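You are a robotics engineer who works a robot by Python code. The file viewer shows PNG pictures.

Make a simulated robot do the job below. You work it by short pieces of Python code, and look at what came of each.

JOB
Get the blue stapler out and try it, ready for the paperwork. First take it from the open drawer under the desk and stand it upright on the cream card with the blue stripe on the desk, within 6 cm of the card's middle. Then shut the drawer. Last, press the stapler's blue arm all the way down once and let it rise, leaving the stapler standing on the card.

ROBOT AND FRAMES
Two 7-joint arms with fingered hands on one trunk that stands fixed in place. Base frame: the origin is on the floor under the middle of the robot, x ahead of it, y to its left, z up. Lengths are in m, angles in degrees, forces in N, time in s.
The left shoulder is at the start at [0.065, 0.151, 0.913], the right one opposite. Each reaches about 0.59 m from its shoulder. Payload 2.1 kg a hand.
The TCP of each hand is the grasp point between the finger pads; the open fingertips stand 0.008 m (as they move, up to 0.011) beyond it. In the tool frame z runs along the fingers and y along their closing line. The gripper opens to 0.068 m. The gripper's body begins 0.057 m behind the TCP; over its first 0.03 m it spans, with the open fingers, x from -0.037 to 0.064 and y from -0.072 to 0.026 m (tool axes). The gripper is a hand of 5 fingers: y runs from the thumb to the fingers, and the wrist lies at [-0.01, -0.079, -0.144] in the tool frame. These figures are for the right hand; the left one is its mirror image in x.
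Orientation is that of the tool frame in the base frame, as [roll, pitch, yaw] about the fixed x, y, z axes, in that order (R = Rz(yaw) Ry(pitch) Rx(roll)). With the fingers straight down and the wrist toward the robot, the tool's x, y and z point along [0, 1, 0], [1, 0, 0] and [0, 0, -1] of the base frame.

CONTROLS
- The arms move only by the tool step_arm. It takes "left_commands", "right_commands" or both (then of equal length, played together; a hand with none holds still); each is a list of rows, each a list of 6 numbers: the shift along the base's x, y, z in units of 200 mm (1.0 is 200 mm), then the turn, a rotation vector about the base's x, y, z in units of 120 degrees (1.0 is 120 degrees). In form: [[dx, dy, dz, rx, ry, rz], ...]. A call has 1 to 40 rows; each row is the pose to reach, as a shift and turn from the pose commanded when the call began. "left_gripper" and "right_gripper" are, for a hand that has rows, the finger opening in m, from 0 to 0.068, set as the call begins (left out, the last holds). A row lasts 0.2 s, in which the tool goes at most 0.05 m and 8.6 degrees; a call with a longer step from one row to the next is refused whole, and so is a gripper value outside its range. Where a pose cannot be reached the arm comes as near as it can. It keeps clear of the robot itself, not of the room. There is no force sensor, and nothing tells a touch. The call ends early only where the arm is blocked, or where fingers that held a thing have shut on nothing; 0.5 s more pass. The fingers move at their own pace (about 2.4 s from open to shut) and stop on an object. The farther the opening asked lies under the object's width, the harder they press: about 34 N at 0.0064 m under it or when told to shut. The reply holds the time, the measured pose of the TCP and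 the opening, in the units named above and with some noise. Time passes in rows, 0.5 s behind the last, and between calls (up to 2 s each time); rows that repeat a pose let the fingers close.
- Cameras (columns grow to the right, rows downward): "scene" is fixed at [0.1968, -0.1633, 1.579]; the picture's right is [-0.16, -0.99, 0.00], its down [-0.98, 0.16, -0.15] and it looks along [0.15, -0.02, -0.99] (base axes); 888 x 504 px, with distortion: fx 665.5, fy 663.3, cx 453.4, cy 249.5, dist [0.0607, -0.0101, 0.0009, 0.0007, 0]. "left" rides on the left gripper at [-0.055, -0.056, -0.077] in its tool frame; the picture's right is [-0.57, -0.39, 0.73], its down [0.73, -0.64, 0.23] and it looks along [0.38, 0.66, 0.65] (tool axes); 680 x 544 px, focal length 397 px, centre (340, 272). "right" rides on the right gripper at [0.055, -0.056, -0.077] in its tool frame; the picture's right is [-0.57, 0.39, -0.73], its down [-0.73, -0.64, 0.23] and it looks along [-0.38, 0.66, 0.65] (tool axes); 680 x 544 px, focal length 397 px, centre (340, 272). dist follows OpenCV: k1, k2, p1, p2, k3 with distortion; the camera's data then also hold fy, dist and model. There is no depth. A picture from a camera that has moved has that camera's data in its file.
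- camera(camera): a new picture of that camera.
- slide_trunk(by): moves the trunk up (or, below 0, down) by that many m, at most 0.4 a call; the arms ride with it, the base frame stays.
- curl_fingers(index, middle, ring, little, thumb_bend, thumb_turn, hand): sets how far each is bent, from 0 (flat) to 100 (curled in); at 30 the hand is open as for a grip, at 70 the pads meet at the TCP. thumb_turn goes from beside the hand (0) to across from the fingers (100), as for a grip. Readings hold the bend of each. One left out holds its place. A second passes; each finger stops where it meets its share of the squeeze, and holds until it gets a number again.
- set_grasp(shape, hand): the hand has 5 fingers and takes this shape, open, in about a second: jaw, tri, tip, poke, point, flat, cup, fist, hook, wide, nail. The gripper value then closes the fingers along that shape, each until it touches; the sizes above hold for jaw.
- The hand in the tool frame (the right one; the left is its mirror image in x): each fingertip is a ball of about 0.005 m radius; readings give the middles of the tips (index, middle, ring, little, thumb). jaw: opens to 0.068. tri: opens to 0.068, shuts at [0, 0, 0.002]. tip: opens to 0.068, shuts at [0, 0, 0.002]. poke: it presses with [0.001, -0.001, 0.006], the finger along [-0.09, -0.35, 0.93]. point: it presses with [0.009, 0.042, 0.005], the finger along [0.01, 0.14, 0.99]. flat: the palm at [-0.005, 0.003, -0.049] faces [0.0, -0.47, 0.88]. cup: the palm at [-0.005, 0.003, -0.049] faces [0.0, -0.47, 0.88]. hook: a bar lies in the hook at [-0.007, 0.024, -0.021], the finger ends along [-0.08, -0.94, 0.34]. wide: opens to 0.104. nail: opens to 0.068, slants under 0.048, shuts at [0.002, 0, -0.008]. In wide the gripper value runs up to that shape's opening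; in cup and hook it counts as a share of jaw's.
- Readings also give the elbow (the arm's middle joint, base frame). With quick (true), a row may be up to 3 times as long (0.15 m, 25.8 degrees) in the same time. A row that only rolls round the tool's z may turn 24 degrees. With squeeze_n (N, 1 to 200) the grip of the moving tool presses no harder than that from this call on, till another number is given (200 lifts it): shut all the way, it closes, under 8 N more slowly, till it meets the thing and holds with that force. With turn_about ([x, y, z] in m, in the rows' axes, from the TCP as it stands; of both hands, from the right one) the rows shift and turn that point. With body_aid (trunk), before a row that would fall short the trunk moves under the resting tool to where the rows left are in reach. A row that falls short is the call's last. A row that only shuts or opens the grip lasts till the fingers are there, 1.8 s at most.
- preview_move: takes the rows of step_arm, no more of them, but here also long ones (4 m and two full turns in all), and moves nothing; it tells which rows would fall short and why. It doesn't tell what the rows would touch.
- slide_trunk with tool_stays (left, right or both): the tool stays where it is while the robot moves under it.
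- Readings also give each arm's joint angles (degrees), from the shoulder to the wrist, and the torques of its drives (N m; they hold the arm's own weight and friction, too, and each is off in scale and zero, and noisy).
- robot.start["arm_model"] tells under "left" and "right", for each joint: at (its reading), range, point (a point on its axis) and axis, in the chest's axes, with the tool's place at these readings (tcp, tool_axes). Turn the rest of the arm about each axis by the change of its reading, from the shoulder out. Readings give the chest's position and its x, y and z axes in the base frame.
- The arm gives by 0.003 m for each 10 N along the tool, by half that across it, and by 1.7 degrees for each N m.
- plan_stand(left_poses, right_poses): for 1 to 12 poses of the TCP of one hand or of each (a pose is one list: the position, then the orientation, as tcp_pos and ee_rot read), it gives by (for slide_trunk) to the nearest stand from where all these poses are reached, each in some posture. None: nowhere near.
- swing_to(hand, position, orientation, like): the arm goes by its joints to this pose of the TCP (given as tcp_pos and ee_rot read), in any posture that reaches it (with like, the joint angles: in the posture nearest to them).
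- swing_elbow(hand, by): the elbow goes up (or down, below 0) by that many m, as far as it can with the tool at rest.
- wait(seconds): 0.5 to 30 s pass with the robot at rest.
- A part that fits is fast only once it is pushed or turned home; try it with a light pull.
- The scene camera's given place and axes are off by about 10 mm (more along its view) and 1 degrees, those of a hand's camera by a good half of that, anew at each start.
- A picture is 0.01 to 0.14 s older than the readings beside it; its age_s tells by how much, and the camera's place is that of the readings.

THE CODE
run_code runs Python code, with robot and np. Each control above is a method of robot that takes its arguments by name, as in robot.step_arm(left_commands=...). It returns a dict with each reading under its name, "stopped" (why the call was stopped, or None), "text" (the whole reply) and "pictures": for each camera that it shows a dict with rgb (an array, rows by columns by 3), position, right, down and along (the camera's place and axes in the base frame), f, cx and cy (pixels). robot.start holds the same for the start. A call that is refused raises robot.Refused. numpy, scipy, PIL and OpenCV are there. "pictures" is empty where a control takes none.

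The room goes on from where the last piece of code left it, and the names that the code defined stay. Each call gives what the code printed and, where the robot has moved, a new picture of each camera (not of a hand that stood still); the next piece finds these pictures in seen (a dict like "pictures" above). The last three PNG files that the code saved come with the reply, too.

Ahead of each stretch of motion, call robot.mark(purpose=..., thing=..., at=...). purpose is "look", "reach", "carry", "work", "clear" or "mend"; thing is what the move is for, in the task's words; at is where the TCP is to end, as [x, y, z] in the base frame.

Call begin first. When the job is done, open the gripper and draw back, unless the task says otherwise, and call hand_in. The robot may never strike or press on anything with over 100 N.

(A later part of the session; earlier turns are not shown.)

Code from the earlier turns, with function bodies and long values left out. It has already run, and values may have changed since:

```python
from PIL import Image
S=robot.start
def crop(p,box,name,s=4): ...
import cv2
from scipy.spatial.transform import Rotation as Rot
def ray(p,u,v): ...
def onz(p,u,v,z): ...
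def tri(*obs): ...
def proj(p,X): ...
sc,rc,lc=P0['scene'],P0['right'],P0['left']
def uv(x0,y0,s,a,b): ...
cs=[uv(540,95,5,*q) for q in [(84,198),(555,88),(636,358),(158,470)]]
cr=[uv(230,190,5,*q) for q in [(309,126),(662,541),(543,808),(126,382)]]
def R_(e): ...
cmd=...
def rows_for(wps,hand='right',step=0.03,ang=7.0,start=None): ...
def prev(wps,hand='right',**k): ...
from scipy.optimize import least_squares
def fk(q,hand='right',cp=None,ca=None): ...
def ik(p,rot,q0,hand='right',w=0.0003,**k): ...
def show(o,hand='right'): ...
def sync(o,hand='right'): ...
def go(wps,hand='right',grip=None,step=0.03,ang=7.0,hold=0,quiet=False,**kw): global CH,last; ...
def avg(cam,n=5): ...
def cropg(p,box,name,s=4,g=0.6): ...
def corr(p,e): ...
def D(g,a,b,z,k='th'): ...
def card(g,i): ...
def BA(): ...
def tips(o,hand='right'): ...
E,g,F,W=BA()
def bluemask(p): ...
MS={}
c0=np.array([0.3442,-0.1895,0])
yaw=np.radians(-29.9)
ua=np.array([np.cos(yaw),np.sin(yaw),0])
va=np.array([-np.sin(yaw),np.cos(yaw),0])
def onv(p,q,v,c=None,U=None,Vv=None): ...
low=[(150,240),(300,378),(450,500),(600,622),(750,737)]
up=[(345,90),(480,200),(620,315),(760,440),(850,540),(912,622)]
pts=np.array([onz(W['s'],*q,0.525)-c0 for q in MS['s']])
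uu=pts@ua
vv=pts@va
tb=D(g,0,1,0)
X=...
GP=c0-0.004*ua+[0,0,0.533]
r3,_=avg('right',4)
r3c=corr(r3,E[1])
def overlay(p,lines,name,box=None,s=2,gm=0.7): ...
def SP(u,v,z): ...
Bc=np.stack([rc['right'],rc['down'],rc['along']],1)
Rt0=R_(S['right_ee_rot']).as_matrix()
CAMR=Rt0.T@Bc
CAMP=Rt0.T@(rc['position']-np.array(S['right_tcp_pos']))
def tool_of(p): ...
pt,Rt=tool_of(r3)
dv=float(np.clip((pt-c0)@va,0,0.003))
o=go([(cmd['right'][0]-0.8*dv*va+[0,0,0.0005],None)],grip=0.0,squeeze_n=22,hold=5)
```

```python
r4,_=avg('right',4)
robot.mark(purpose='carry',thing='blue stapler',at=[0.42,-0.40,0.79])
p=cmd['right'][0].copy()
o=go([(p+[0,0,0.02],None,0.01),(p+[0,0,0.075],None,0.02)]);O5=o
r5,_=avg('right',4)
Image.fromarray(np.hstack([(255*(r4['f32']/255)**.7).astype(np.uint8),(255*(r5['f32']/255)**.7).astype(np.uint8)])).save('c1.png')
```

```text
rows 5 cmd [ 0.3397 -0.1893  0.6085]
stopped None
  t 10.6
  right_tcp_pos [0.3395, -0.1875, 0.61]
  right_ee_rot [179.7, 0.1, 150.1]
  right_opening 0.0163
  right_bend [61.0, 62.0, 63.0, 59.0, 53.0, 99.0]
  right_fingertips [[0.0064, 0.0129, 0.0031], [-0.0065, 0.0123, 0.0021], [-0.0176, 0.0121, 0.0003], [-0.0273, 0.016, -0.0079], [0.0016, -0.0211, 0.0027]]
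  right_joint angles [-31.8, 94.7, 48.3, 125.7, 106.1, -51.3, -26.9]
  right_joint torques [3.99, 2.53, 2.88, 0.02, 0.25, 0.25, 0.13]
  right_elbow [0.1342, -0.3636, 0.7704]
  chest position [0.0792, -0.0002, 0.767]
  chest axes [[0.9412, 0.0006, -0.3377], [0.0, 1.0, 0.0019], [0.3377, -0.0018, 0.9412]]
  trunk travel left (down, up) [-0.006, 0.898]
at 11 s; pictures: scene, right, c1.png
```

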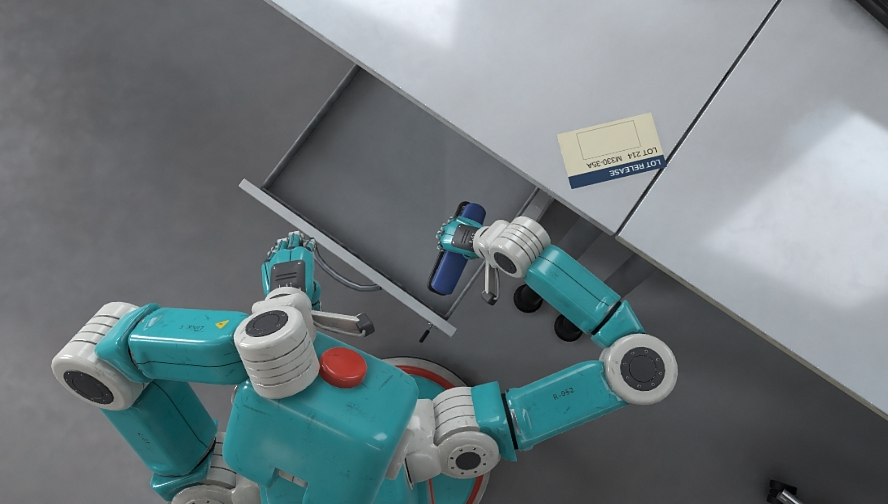

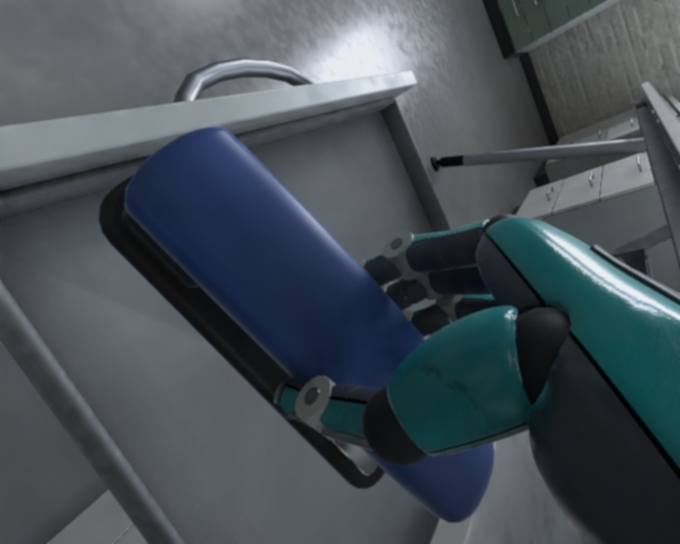

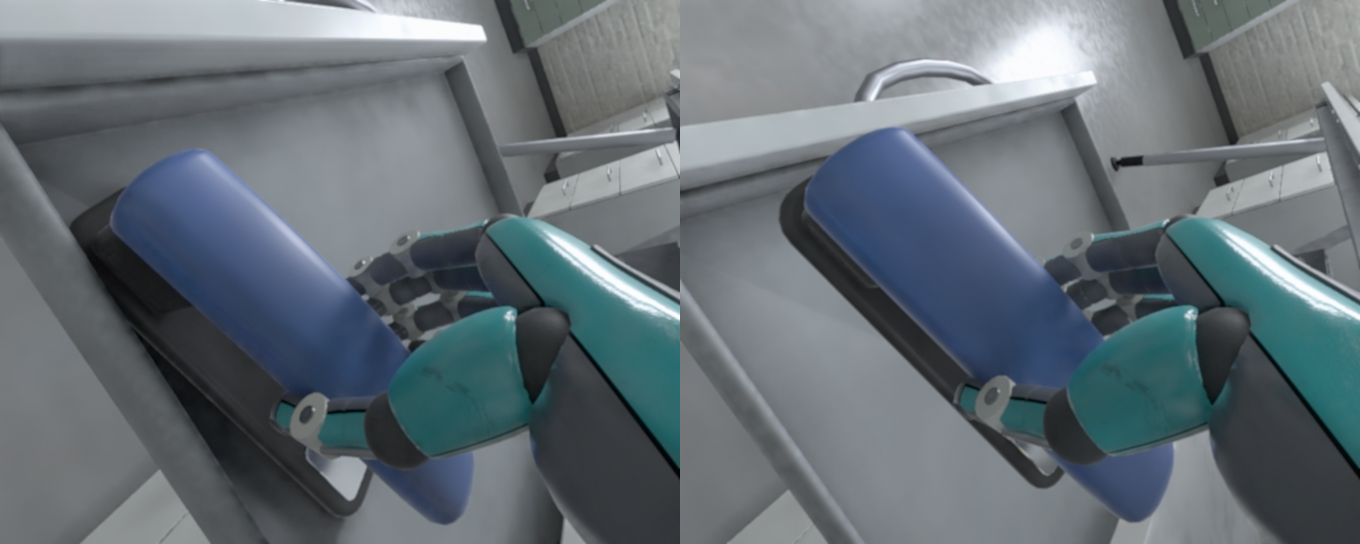

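```python
s5,_=avg('scene',6);r5,_=avg('right',8)
cropg(s5,(415,185,525,310),'c1.png',8,0.6)
cropg(r5,(80,110,510,540),'c2.png',3,0.5)
cropg(r3,(50,120,480,544),'c3.png',3,0.5)
```

```text
at 11 s; pictures: c1.png, c2.png, c3.png
```

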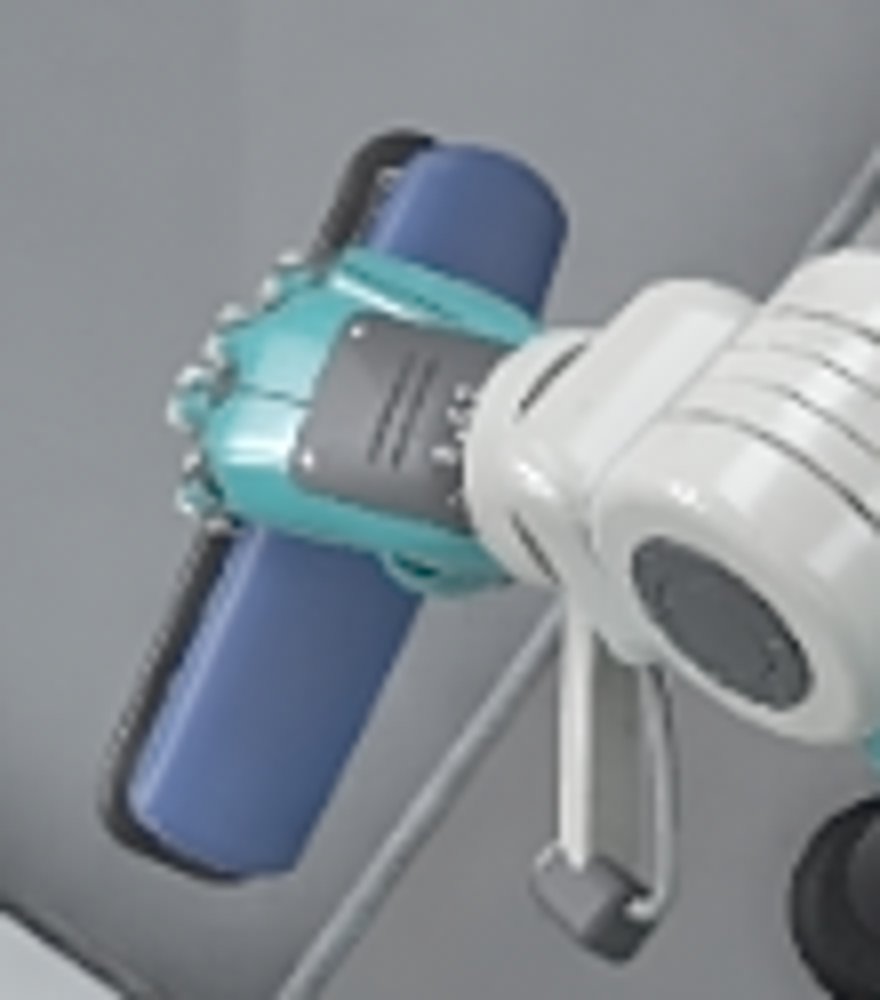

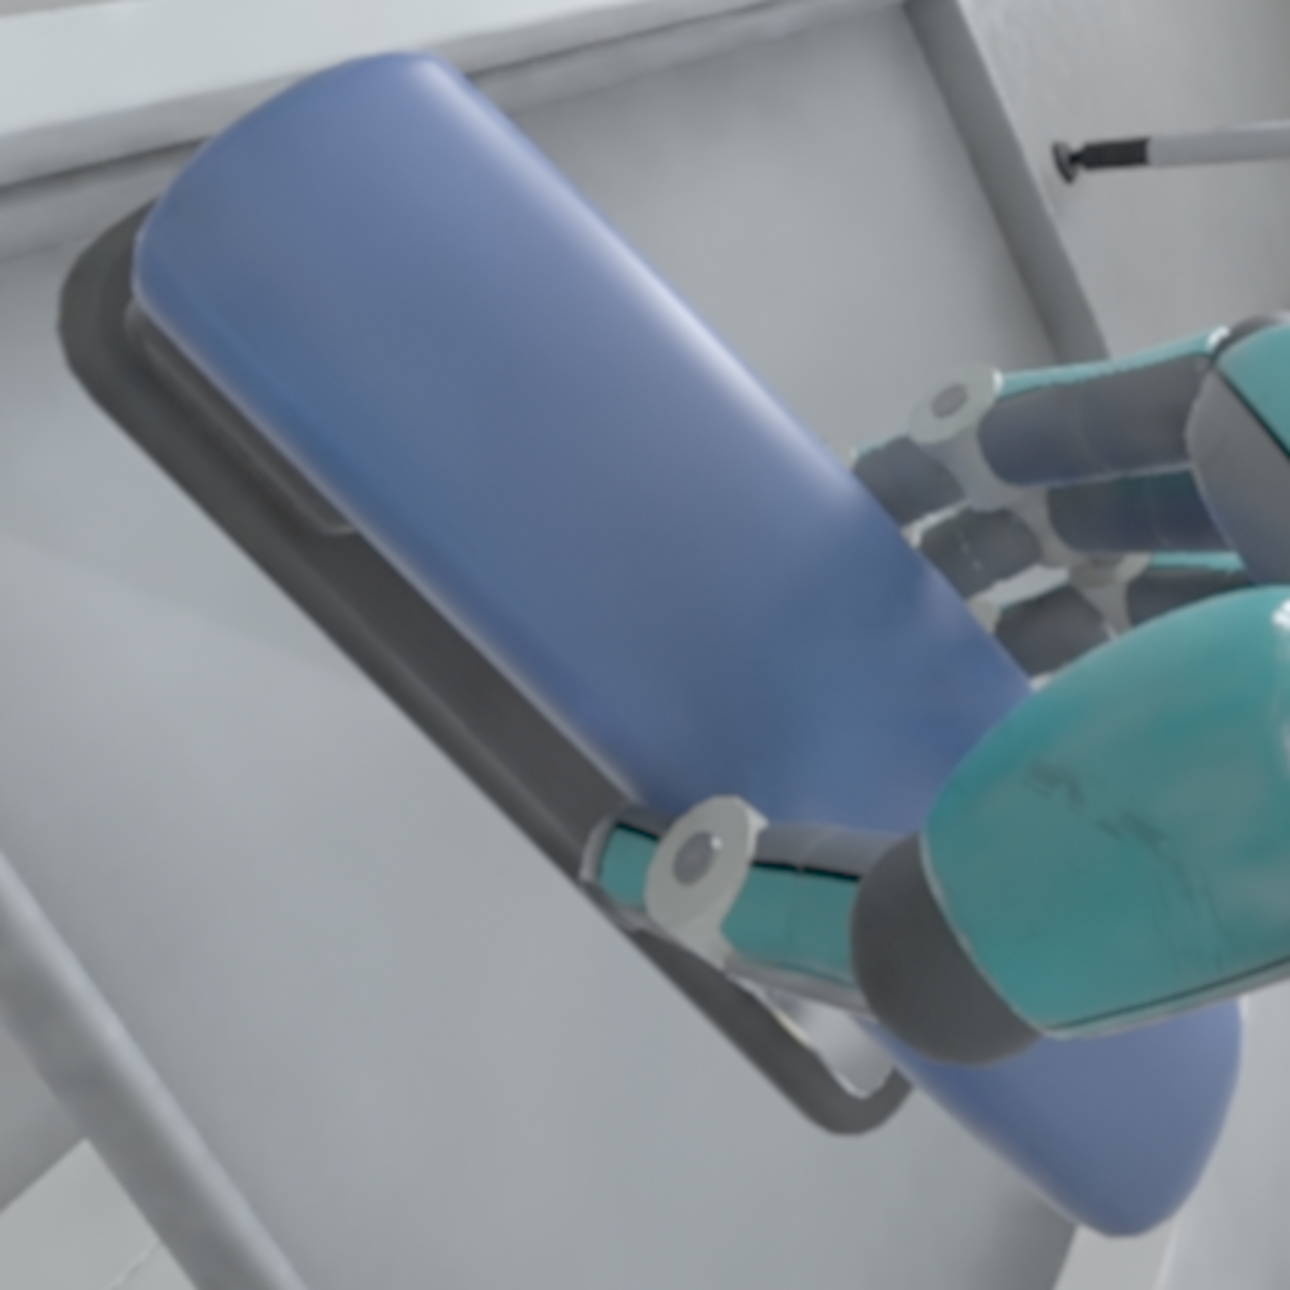

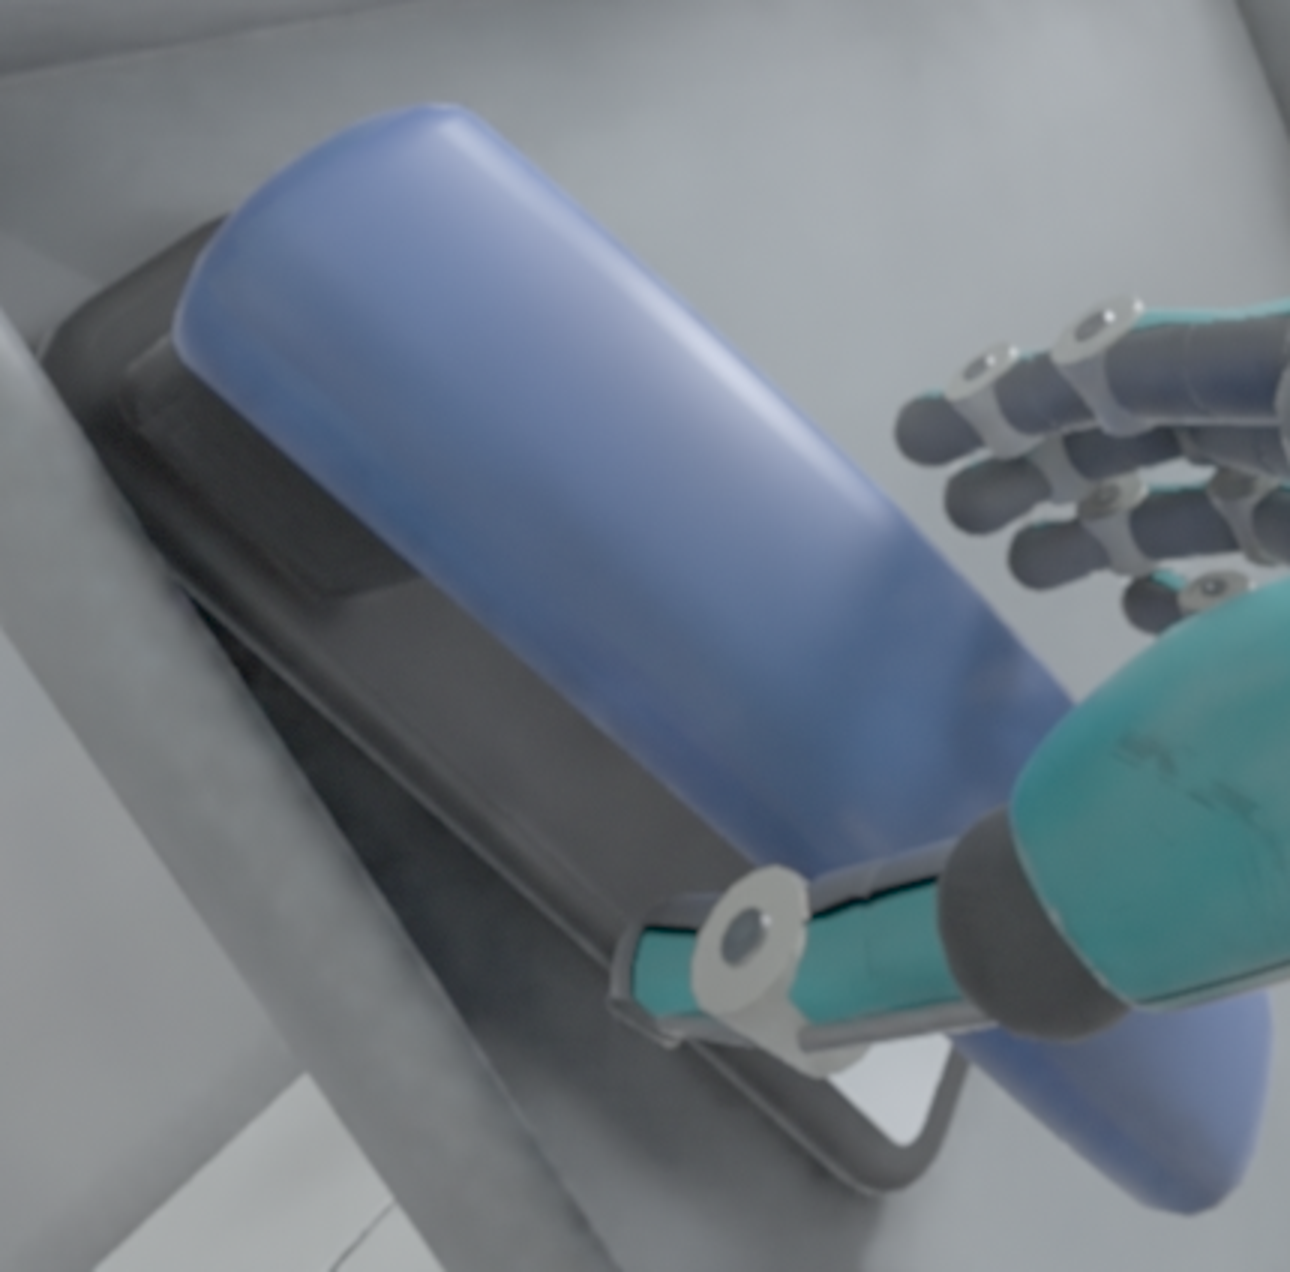

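```python
from scipy.spatial import ConvexHull
r5c=corr(r5,E[1]);s5c=corr(s5,E[0])
# sphere-hull model in the stapler's frame (u along, v across, h over its foot)
k=np.arange(60)+.5;ph=np.arccos(1-2*k/60);th=np.pi*(1+5**.5)*k;SPH=np.stack([np.cos(th)*np.sin(ph),np.sin(th)*np.sin(ph),np.cos(ph)],1)
arm0=np.array([[-.066,.016,.036,.002],[-.064,.012,.040,.005],[-.068,.005,.039,.005],[-.02,.010,.051,.008],[.0,.0165,.046,.002],[.015,.010,.058,.008],[.04,.009,.058,.008],[.062,.011,.057,.005],[.067,.004,.057,.005]])
base0=np.array([-.075,.078,.019,.010,.008])
def arm_pts(A): 
    c=np.vstack([A,A*[1,-1,1,1]]);return (c[:,None,:3]+c[:,None,3:]*SPH).reshape(-1,3)
def base_pts(b):
    u0,u1,w,r,h=b;t=np.linspace(0,2*np.pi,32,endpoint=False)
    return np.array([[u+r*np.cos(a),v+r*np.sin(a),z] for u in (u0+r,u1-r) for v in (-w+r,w-r) for a in t for z in (0.001,h)])
def U(b,L): return np.array([uv(*b,*q) for q in L])
b2=(0,200,3);b3=(50,120,3);b5=(80,110,3);bs5=(415,185,8);b1=(0,110,4)
OB=[ # cam, pose, arm outline, base outline, anvil
(W['s'],0,MS['s'][::6].astype(float),U((380,160,5),[(300,688),(350,703)]),None),
(W['r1'],0,U(b1,[(0,128),(300,122),(560,140),(615,170),(638,235),(610,283),(300,308),(0,330)]),U(b1,[(0,398),(540,375),(586,320)]),uv(*b1,558,338)),
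(W['r2'],0,U(b2,low+up+[(148,215),(175,165),(250,110),(320,82)]),U(b2,[(85,245),(100,208),(195,143),(160,362),(400,568),(670,797),(700,800),(750,752)]),uv(*b2,700,765)),
(r3c,0,U(b3,[(174,335),(185,365),(420,575),(750,865),(950,1040),(1130,1195),(1190,1215),(1240,1175),(1272,1040),(1075,703),(900,510),(700,325),(475,115),(435,102),(330,137),(230,215),(190,280)]),U(b3,[(43,355),(75,313),(215,216),(195,600),(400,785),(605,972),(850,1183),(890,1196),(935,1160),(968,1070)]),uv(*b3,905,1146)),
(r5c,1,U(b5,[(133,270),(145,305),(355,530),(635,800),(915,1085),(1070,1218),(1125,1238),(1185,1195),(1242,1040),(1033,685),(855,470),(660,270),(460,72),(410,52),(300,80),(205,145),(155,205)]),U(b5,[(58,320),(75,262),(150,203),(80,380),(330,632),(578,880),(805,1115),(850,1136),(905,1098)]),uv(*b5,862,1097)),
(s5c,1,U(bs5,[(128,800),(240,530),(370,240),(410,165),(460,143),(530,168),(569,225),(545,310),(420,598),(297,865),(250,876),(180,852)]),U(bs5,[(98,805),(150,660),(205,535),(310,250),(348,160),(400,128),(125,850),(220,885)]),None)]
def hull_d(p,X,q):
    H=ConvexHull(proj(p,X));return (q@H.equations[:,:2].T+H.equations[:,2]).max(1)
def unp(x):
    A=arm0+x[:36].reshape(-1,4);b=base0+x[36:41];an=np.array([.068,-.013,.0095])+x[41:44]
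    T0_=(c0+[x[44],x[45],0.483+x[46]],Rot.from_euler('z',yaw+x[47]))
    T1_=(c0+[0,0,0.56]+x[48:51],Rot.from_euler('xyz',[0.25+x[51],x[52],yaw+x[53]]))
    return A,b,an,[T0_,T1_],x[54:].reshape(-1,3)
def fS(x):
    A,b,an,T,N=unp(x);r=[];ap=arm_pts(A);bp=base_pts(b)
    for j,(p,i,qa,qb,qan) in enumerate(OB):
        t,R=T[i];t=t+N[j];sg=0.5 if p['f']>500 else 1.0
        r+=list(hull_d(p,R.apply(ap)+t,qa)/sg)+list(hull_d(p,R.apply(bp)+t,qb)/sg)
        if qan is not None:r+=list((proj(p,R.apply(an)+t)[0]-qan)/1.0)
    return np.r_[r,x[:44]/0.003,x[44:47]/0.002,N.ravel()/0.0008]
s=least_squares(fS,np.zeros(54+3*len(OB)),x_scale=0.003,diff_step=None,max_nfev=60);A_,b_,an_,T_,N_=unp(s.x)
sd=np.sqrt(np.diag(np.linalg.pinv(s.jac.T@s.jac)))
print(s.cost,A_,b_,an_,N_,sep='\n')
for t,R in T_:print(t,R.as_euler('xyz',degrees=True))
print(sd[48:51],np.degrees(sd[51:54]))
CAMP=np.array([0.055,-0.056,-0.077])
pt,Rt=tool_of(r5);print('tool',pt,Rt.as_euler('xyz',degrees=True))
IH=(Rt.inv().apply(T_[1][0]-pt),Rt.inv()*T_[1][1]);print(IH[0])
```

```text
51.05662013168458
[[-0.0659  0.0149  0.035   0.0019]
 [-0.0631  0.0099  0.0382  0.008 ]
 [-0.0673  0.0055  0.0392  0.0052]
 [-0.0182  0.0104  0.0498  0.0075]
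 [-0.0001  0.0161  0.046   0.0016]
 [ 0.0173  0.0117  0.0529  0.0075]
 [ 0.04    0.0088  0.0577  0.0077]
 [ 0.059   0.0096  0.0549  0.0071]
 [ 0.0649  0.0053  0.0564  0.0042]]
[-0.0744  0.0776  0.0179  0.0111  0.0082]
[ 0.0671 -0.0125  0.0111]
[[ 0.0005 -0.0001  0.0001]
 [ 0.0001  0.      0.0001]
 [-0.0003  0.0001 -0.0005]
 [-0.0003 -0.0001  0.0005]
 [ 0.0002 -0.0003  0.0003]
 [-0.0002  0.0003 -0.0002]]
[ 0.3438 -0.1901  0.4842] [  0.       0.     -30.2223]
[ 0.3496 -0.1803  0.5684] [ 14.0088  -0.9425 -31.3003]
[0.0011 0.0008 0.0012] [0.2547 0.2888 0.1717]
tool [ 0.3402 -0.1878  0.61  ] [179.7919   0.3224 149.9938]
[-0.0041  0.011   0.0417]
at 11 s; pictures: none, as the robot has not moved
```

```python
def tool_for(foot,yawdeg,roll=0):
    Rs=Rot.from_euler('xyz',[roll,0,yawdeg],degrees=True);Rt=Rs*IH[1].inv();return np.array(foot)-Rt.apply(IH[0]),Rt
cmd['right'][0]=pt.copy()
CC=np.array([g['cx'],g['cy'],0.740]);print(CC,np.degrees(g['cth']))
for off,yw,ro in [((0,0),-86,0),((-0.008,0.004),-86,0),((-0.012,0.008),-86,2)]:
    pp,Rp=tool_for(CC+[*off,0],yw,ro)
    _,Rm=tool_for(CC,-50,6)
    wps=[([0.32,-0.205,0.72],tool_for(CC,-35,10)[1]),([0.33,-0.245,0.815],Rm),([0.385,-0.35,0.82],tool_for(CC,-78,1)[1]),(pp+[-0.003,0.003,0.02],Rp),(pp,Rp)]
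    print(off,pp,Rp.as_euler('xyz',degrees=True));prev(wps)
    q=np.array(last['right_joint angles'])
    for w in wps:
        q,e1,e2=ik(np.array(w[0]),w[1],q);pts=fk(q)[2];print('  ',q.round(0),round(e1,4),'elb',pts[3].round(3),'wr',pts[5].round(3))
```

```text
[ 0.4185 -0.4032  0.74  ] -86.08856101468339
(0, 0) [ 0.4175 -0.3998  0.7832] [-166.2224   -0.9147   95.1055]
16 right hand would fall short: row 15, 16 (row 15: the arm is stretched; short by 0.011 m and 1.0 degrees; the last pose is in reach with the trunk moved by 0.05 m; with body_aid the robot looks for a place from which the rows are in reach)
right fingertips at the last pose, as now bent (base frame): [[0.429, -0.392, 0.777], [0.43, -0.405, 0.778], [0.431, -0.416, 0.78], [0.438, -0.425, 0.786], [0.397, -0.4, 0.786]]
   [-15.  96.  62. 120. 119. -79. -17.] 0.0 elb [ 0.129 -0.364  0.79 ] wr [ 0.291 -0.269  0.869]
   [ -5. 109.  66.  95. 123. -97. -10.] 0.0 elb [ 0.144 -0.348  0.842] wr [ 0.293 -0.293  0.968]
   [-14. 123.  58.  53. 112. -99. -19.] 0.0 elb [ 0.18  -0.321  0.868] wr [ 0.343 -0.372  0.978]
   [-30. 137.  60.  14. 113. -98. -35.] 0.0061 elb [ 0.235 -0.283  0.864] wr [ 0.366 -0.407  0.958]
   [-34. 136.  61.  14. 113. -96. -36.] 0.0029 elb [ 0.239 -0.286  0.854] wr [ 0.373 -0.413  0.94 ]
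(-0.008, 0.004) [ 0.4095 -0.3958  0.7832] [-166.2224   -0.9147   95.1055]
16 every row is in reach
right fingertips at the last pose, as now bent (base frame): [[0.421, -0.388, 0.777], [0.422, -0.401, 0.778], [0.423, -0.412, 0.78], [0.43, -0.421, 0.786], [0.389, -0.396, 0.786]]
   [-15.  96.  62. 120. 119. -79. -17.] 0.0 elb [ 0.129 -0.364  0.79 ] wr [ 0.291 -0.269  0.869]
   [ -5. 109.  66.  95. 123. -97. -10.] 0.0 elb [ 0.144 -0.348  0.842] wr [ 0.293 -0.293  0.968]
   [-14. 123.  58.  53. 112. -99. -19.] 0.0 elb [ 0.18  -0.321  0.868] wr [ 0.343 -0.372  0.978]
   [-29. 136.  59.  15. 113. -99. -35.] 0.0014 elb [ 0.233 -0.285  0.865] wr [ 0.364 -0.408  0.961]
   [-28. 130.  59.  28. 112. -95. -30.] 0.0 elb [ 0.219 -0.304  0.856] wr [ 0.368 -0.412  0.942]
(-0.012, 0.008) [ 0.404  -0.3919  0.7831] [-168.2222   -0.8756   95.1368]
16 every row is in reach
right fingertips at the last pose, as now bent (base frame): [[0.416, -0.384, 0.777], [0.416, -0.397, 0.778], [0.418, -0.408, 0.78], [0.424, -0.417, 0.787], [0.383, -0.392, 0.785]]
   [-15.  96.  62. 120. 119. -79. -17.] 0.0 elb [ 0.129 -0.364  0.79 ] wr [ 0.291 -0.269  0.869]
   [ -5. 109.  66.  95. 123. -97. -10.] 0.0 elb [ 0.144 -0.348  0.842] wr [ 0.293 -0.293  0.968]
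   [-14. 123.  58.  53. 112. -99. -19.] 0.0 elb [ 0.18  -0.321  0.868] wr [ 0.343 -0.372  0.978]
   [-21. 127.  57.  36. 111. -95. -25.] 0.0 elb [ 0.202 -0.311  0.864] wr [ 0.354 -0.405  0.96 ]
   [-22. 123.  57.  42. 111. -91. -23.] 0.0 elb [ 0.195 -0.322  0.854] wr [ 0.357 -0.408  0.94 ]
at 11 s; pictures: scene
```

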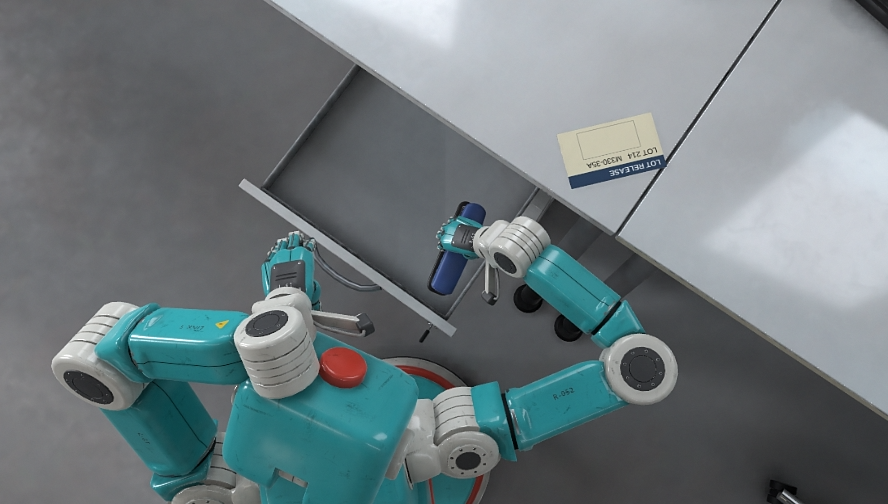

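```python
FOOT=CC+[-0.012,0.002,0];pp,Rp=tool_for(FOOT,-86,0)
wps=[([0.322,-0.203,0.72],tool_for(CC,-38,11)[1]),([0.317,-0.23,0.80],tool_for(CC,-50,8)[1]),([0.338,-0.28,0.825],tool_for(CC,-63,5)[1]),([0.378,-0.352,0.82],tool_for(CC,-79,2)[1]),(pp+[-0.002,0.002,0.015],Rp,0.02)]
rows,_,_=rows_for(wps);body=np.vstack([arm_pts(A_),base_pts(b_)]);nn=D(g,1,0,0)
cl=[]
for r_ in rows:
    t=cmd['right'][0]+np.array(r_[:3])*.2;R=Rot.from_rotvec(np.radians(np.array(r_[3:])*120))*cmd['right'][1]
    X=t+R.apply(IH[0]+IH[1].apply(body));cl.append(np.hypot(np.maximum(0,0.489-X@nn),np.maximum(0,X[:,2]-0.74)).min())
print(np.round(cl,3))
pv=prev(wps)
if min(cl[:-1])>0.017 and 'every row' in pv['text']:
    robot.mark(purpose='carry',thing='blue stapler',at=pp.tolist())
    o=go(wps);O6=o
    r6,_=avg('right',6);s6,_=avg('scene',5);r6c=corr(r6,E[1]);s6c=corr(s6,E[0])
    cropg(r6,(80,110,510,540),'c2.png',3,0.5);cropg(s6,(535,90,695,230),'c1.png',6,0.7)
```

```text
[0.036 0.037 0.037 0.037 0.031 0.026 0.028 0.029 0.041 0.04  0.039 0.037
 0.03  0.023 0.016]
15 every row is in reach
right fingertips at the last pose, as now bent (base frame): [[0.415, -0.388, 0.792], [0.416, -0.401, 0.793], [0.417, -0.412, 0.795], [0.424, -0.421, 0.801], [0.383, -0.396, 0.801]]
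rows 15 cmd [ 0.4035 -0.3958  0.7982]
stopped None
  t 14.2
  right_tcp_pos [0.4057, -0.3964, 0.7993]
  right_ee_rot [-166.3, -1.1, 95.2]
  right_opening 0.016
  right_bend [61.0, 62.0, 63.0, 59.0, 53.0, 100.0]
  right_fingertips [[0.005, 0.0134, 0.002], [-0.0065, 0.0123, 0.0021], [-0.0176, 0.0121, 0.0003], [-0.0273, 0.016, -0.0079], [0.0016, -0.0211, 0.0027]]
  right_joint angles [-27.1, 132.0, 61.9, 22.8, 109.6, -98.7, -31.4]
  right_joint torques [5.81, 2.21, 0.93, 0.13, 0.13, 0.21, 0.09]
  right_elbow [0.2188, -0.298, 0.8653]
  chest position [0.0793, -0.001, 0.7669]
  chest axes [[0.9413, 0.0007, -0.3376], [0.0, 1.0, 0.0022], [0.3376, -0.0021, 0.9413]]
  trunk travel left (down, up) [-0.006, 0.898]
at 14 s; pictures: scene, right, c2.png, c1.png
```

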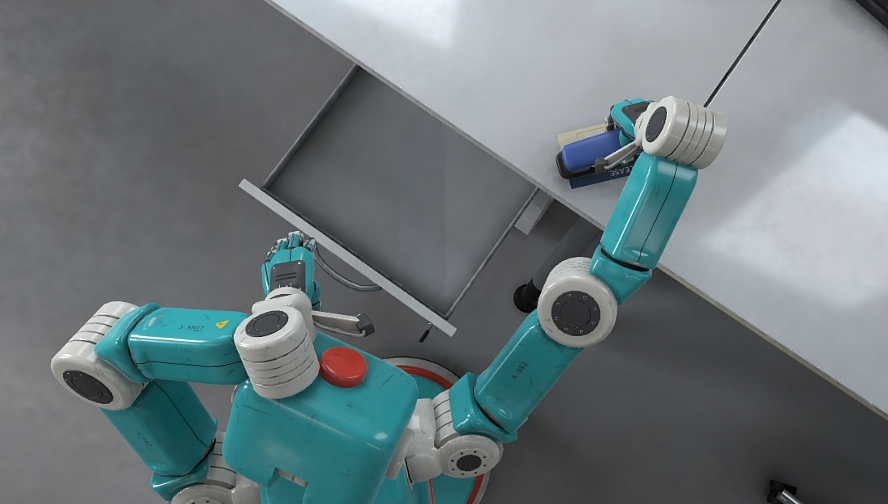

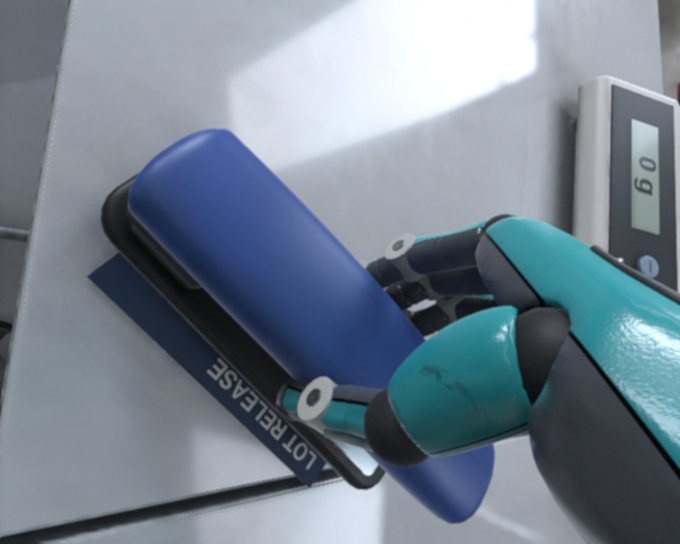

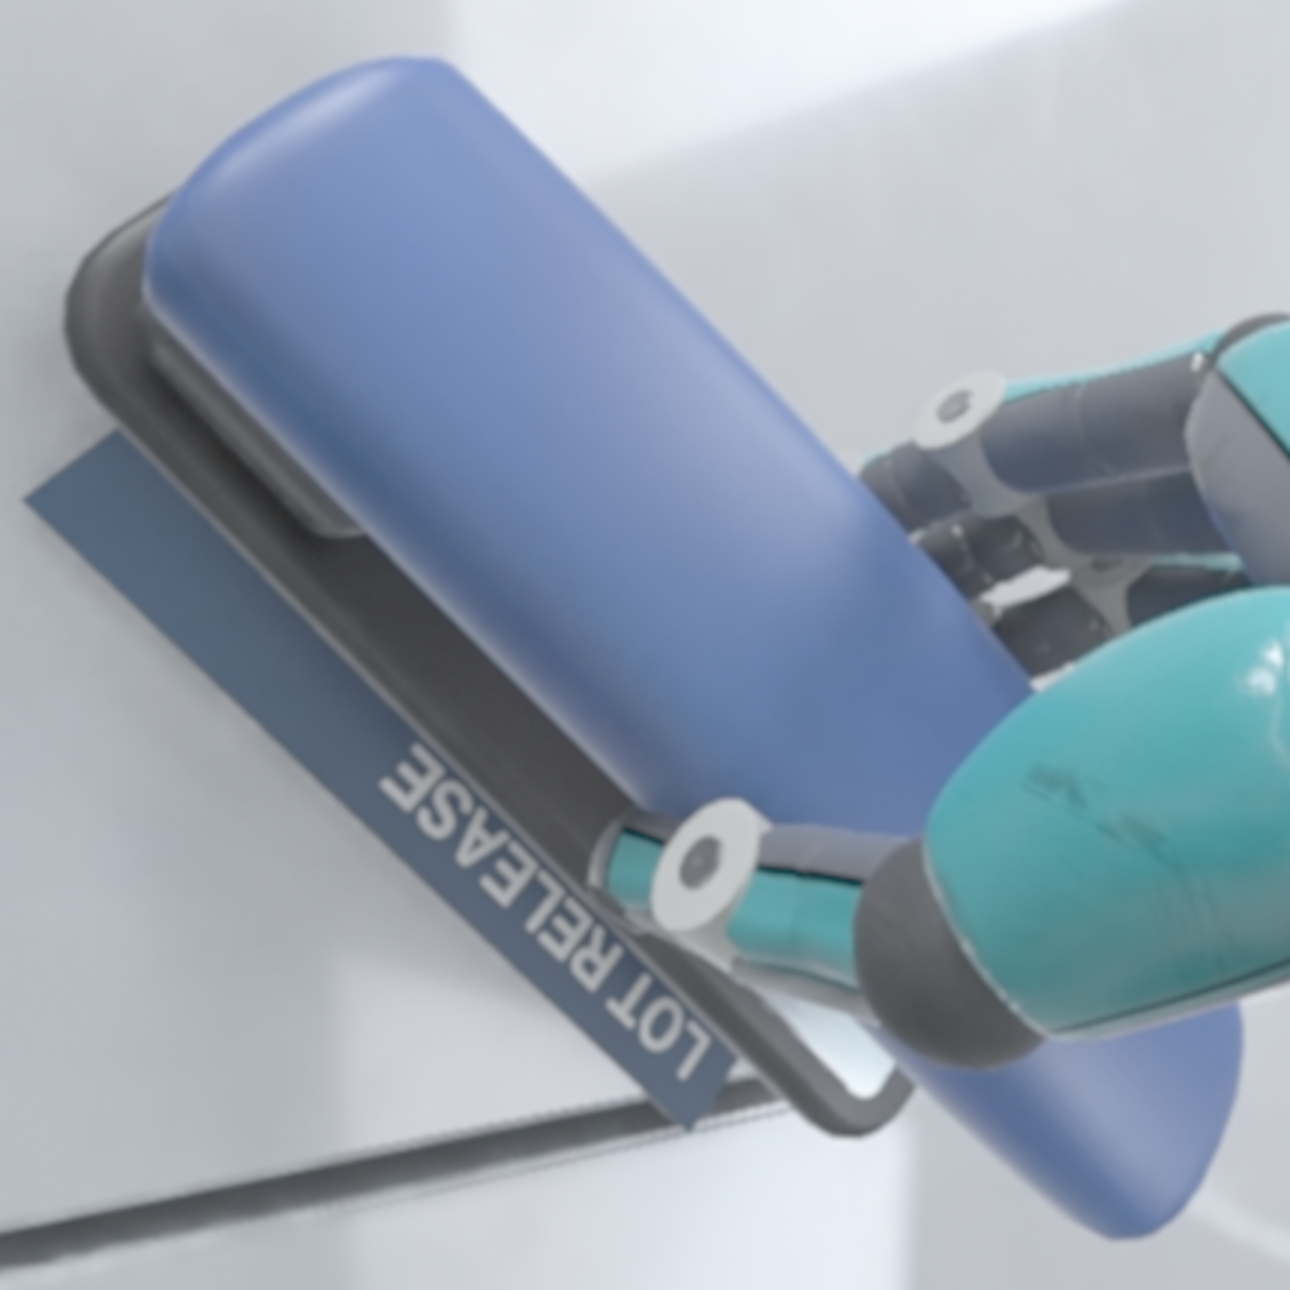

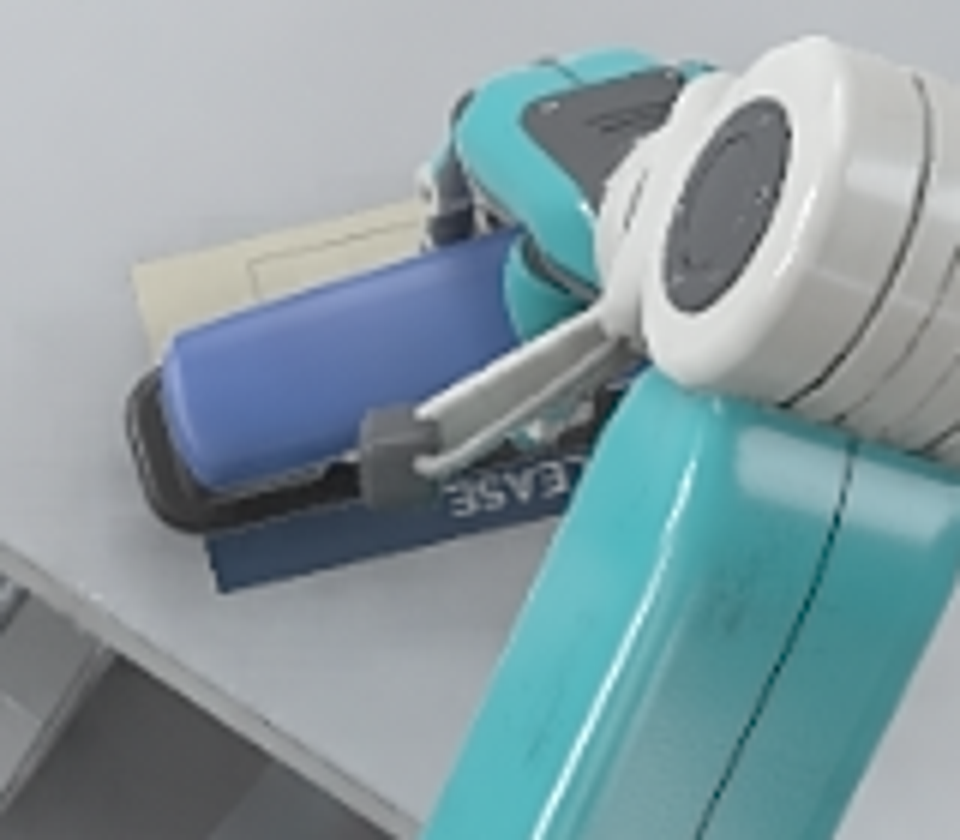

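```python
pt,Rt=tool_of(r6);print(pt,Rt.as_euler('xyz',degrees=True),'foot',pt+Rt.apply(IH[0]),(Rt*IH[1]).as_euler('xyz',degrees=True))
q3,q2=uv(*b5,23,499),uv(*b5,692,1133)
print(tri((r6c,*q3),(W['s'],*cs[3]),(W['r0'],*cr[3])),card(g,3))
print(tri((r6c,*q2),(W['s'],*cs[2]),(W['r0'],*cr[2])),card(g,2))
for z in (0.736,0.738,0.74,0.742):print(z,np.linalg.norm(onz(r6c,*q3,z)-onz(r6c,*q2,z)))
def fitpose(obs,t0,R0):
    ap=arm_pts(A_);bp=base_pts(b_)
    def f(x):
        t=t0+x[:3];R=R0*Rot.from_rotvec(x[3:6]);r=[]
        for j,(p,qa,qb,qan) in enumerate(obs):
            sg=0.5 if p['f']>500 else 1.0;tt=t+x[6+3*j:9+3*j]
            if qa is not None:r+=list(hull_d(p,R.apply(ap)+tt,qa)/sg)
            if qb is not None:r+=list(hull_d(p,R.apply(bp)+tt,qb)/sg)
            if qan is not None:r+=list(proj(p,R.apply(an_)+tt)[0]-qan)
        return np.r_[r,x[6:]/0.001,x[:3]/0.02,x[3:6]/0.3]
    s=least_squares(f,np.zeros(6+3*len(obs)),x_scale=0.003);return t0+s.x[:3],R0*Rot.from_rotvec(s.x[3:6]),s.cost
bs6=(535,90,6)
t,R,c=fitpose([(r6c,U(b5,[(142,280),(152,312),(362,535),(635,805),(915,1085),(1070,1218),(1125,1240),(1185,1197),(1243,1040),(1035,685),(860,475),(462,73),(410,56),(300,87),(185,187)]),U(b5,[(64,320),(82,262),(170,195),(118,428),(595,890),(805,1112),(850,1138),(905,1100)]),uv(*b5,865,1097)),
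 (s6c,U(bs6,[(162,370),(180,332),(300,287),(500,230),(205,490),(330,462)]),U(bs6,[(124,420),(150,503),(190,535),(350,503)]),None)],pt+Rt.apply(IH[0]),Rt*IH[1])
print(t,R.as_euler('xyz',degrees=True),c)
```

```text
[ 0.4059 -0.3962  0.7993] [-166.2716   -0.9197   95.211 ] foot [ 0.407  -0.3995  0.7562] [  0.0491   0.0059 -85.8953]
(array([ 0.3761, -0.3426,  0.7389]), [0.0006711268247481459, 0.0005584844452528063, 0.00014057286831099287]) [ 0.3763 -0.3425  0.7396]
(array([ 0.3846, -0.469 ,  0.7405]), [0.0007211333205014975, 0.0004127053341661823, 0.0007818348303552608]) [ 0.3849 -0.4691  0.7396]
0.736 0.130727893701378
0.738 0.1290991217499688
0.74 0.1274703497985597
0.742 0.1258415778471505
[ 0.4077 -0.4002  0.7567] [  0.1452   0.2887 -85.7811] 17.161909472756612
at 14 s; pictures: none, as the robot has not moved
```

```python
cmd['right'][0]=pt.copy()
PL=pt+[0.001,-0.001,-0.0172]
robot.mark(purpose='carry',thing='blue stapler',at=PL.tolist())
o=go([(pt+[0.001,-0.001,-0.012],None,0.007),(PL,None,0.003)]);O7=o
r7,_=avg('right',3)
if o['stopped'] is None and abs(o['right_tcp_pos'][2]-PL[2])<0.004:
    robot.mark(purpose='clear',thing='blue stapler',at=[0.36,-0.37,0.85])
    o=go([(PL,None)],grip=0.066);O8=o
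cropg(r7,(80,110,510,540),'c2.png',2,0.6)
```

```text
rows 4 cmd [ 0.4069 -0.3972  0.7821]
stopped None
  t 16.2
  right_tcp_pos [0.4042, -0.3968, 0.7794]
  right_ee_rot [-166.3, -1.1, 95.1]
  right_opening 0.0159
  right_bend [61.0, 62.0, 62.0, 58.0, 53.0, 100.0]
  right_fingertips [[0.005, 0.0134, 0.002], [-0.0065, 0.0123, 0.0021], [-0.0162, 0.0116, 0.0005], [-0.0273, 0.016, -0.0079], [0.0001, -0.0206, 0.0022]]
  right_joint angles [-24.5, 123.3, 61.0, 39.9, 108.0, -94.3, -23.7]
  right_joint torques [5.41, 2.99, 1.53, -0.12, 0.11, 0.15, 0.09]
  right_elbow [0.1991, -0.3227, 0.8541]
  chest position [0.0793, -0.001, 0.7669]
  chest axes [[0.9413, 0.0008, -0.3375], [0.0, 1.0, 0.0023], [0.3375, -0.0021, 0.9413]]
  trunk travel left (down, up) [-0.006, 0.898]
rows 1 cmd [ 0.4069 -0.3972  0.7821]
stopped None
  t 17.5
  right_tcp_pos [0.4043, -0.3956, 0.7798]
  right_ee_rot [-166.3, -1.1, 95.1]
  right_opening 0.063
  right_bend [32.0, 31.0, 32.0, 32.0, 33.0, 98.0]
  right_fingertips [[0.0043, 0.0378, 0.002], [-0.0066, 0.0366, 0.0029], [-0.0183, 0.0381, -0.0004], [-0.0287, 0.0374, -0.0118], [-0.0001, -0.0386, 0.0007]]
  right_joint angles [-24.5, 123.5, 61.0, 39.6, 108.1, -94.3, -23.8]
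  right_joint torques [4.53, 2.89, 1.4, -0.38, 0.09, 0.1, 0.06]
  right_elbow [0.1959, -0.3236, 0.8524]
  chest position [0.0791, -0.0008, 0.767]
  chest axes [[0.9414, 0.0007, -0.3373], [0.0, 1.0, 0.002], [0.3373, -0.0019, 0.9414]]
  trunk travel left (down, up) [-0.006, 0.898]
at 18 s; pictures: scene, right, c2.png
```

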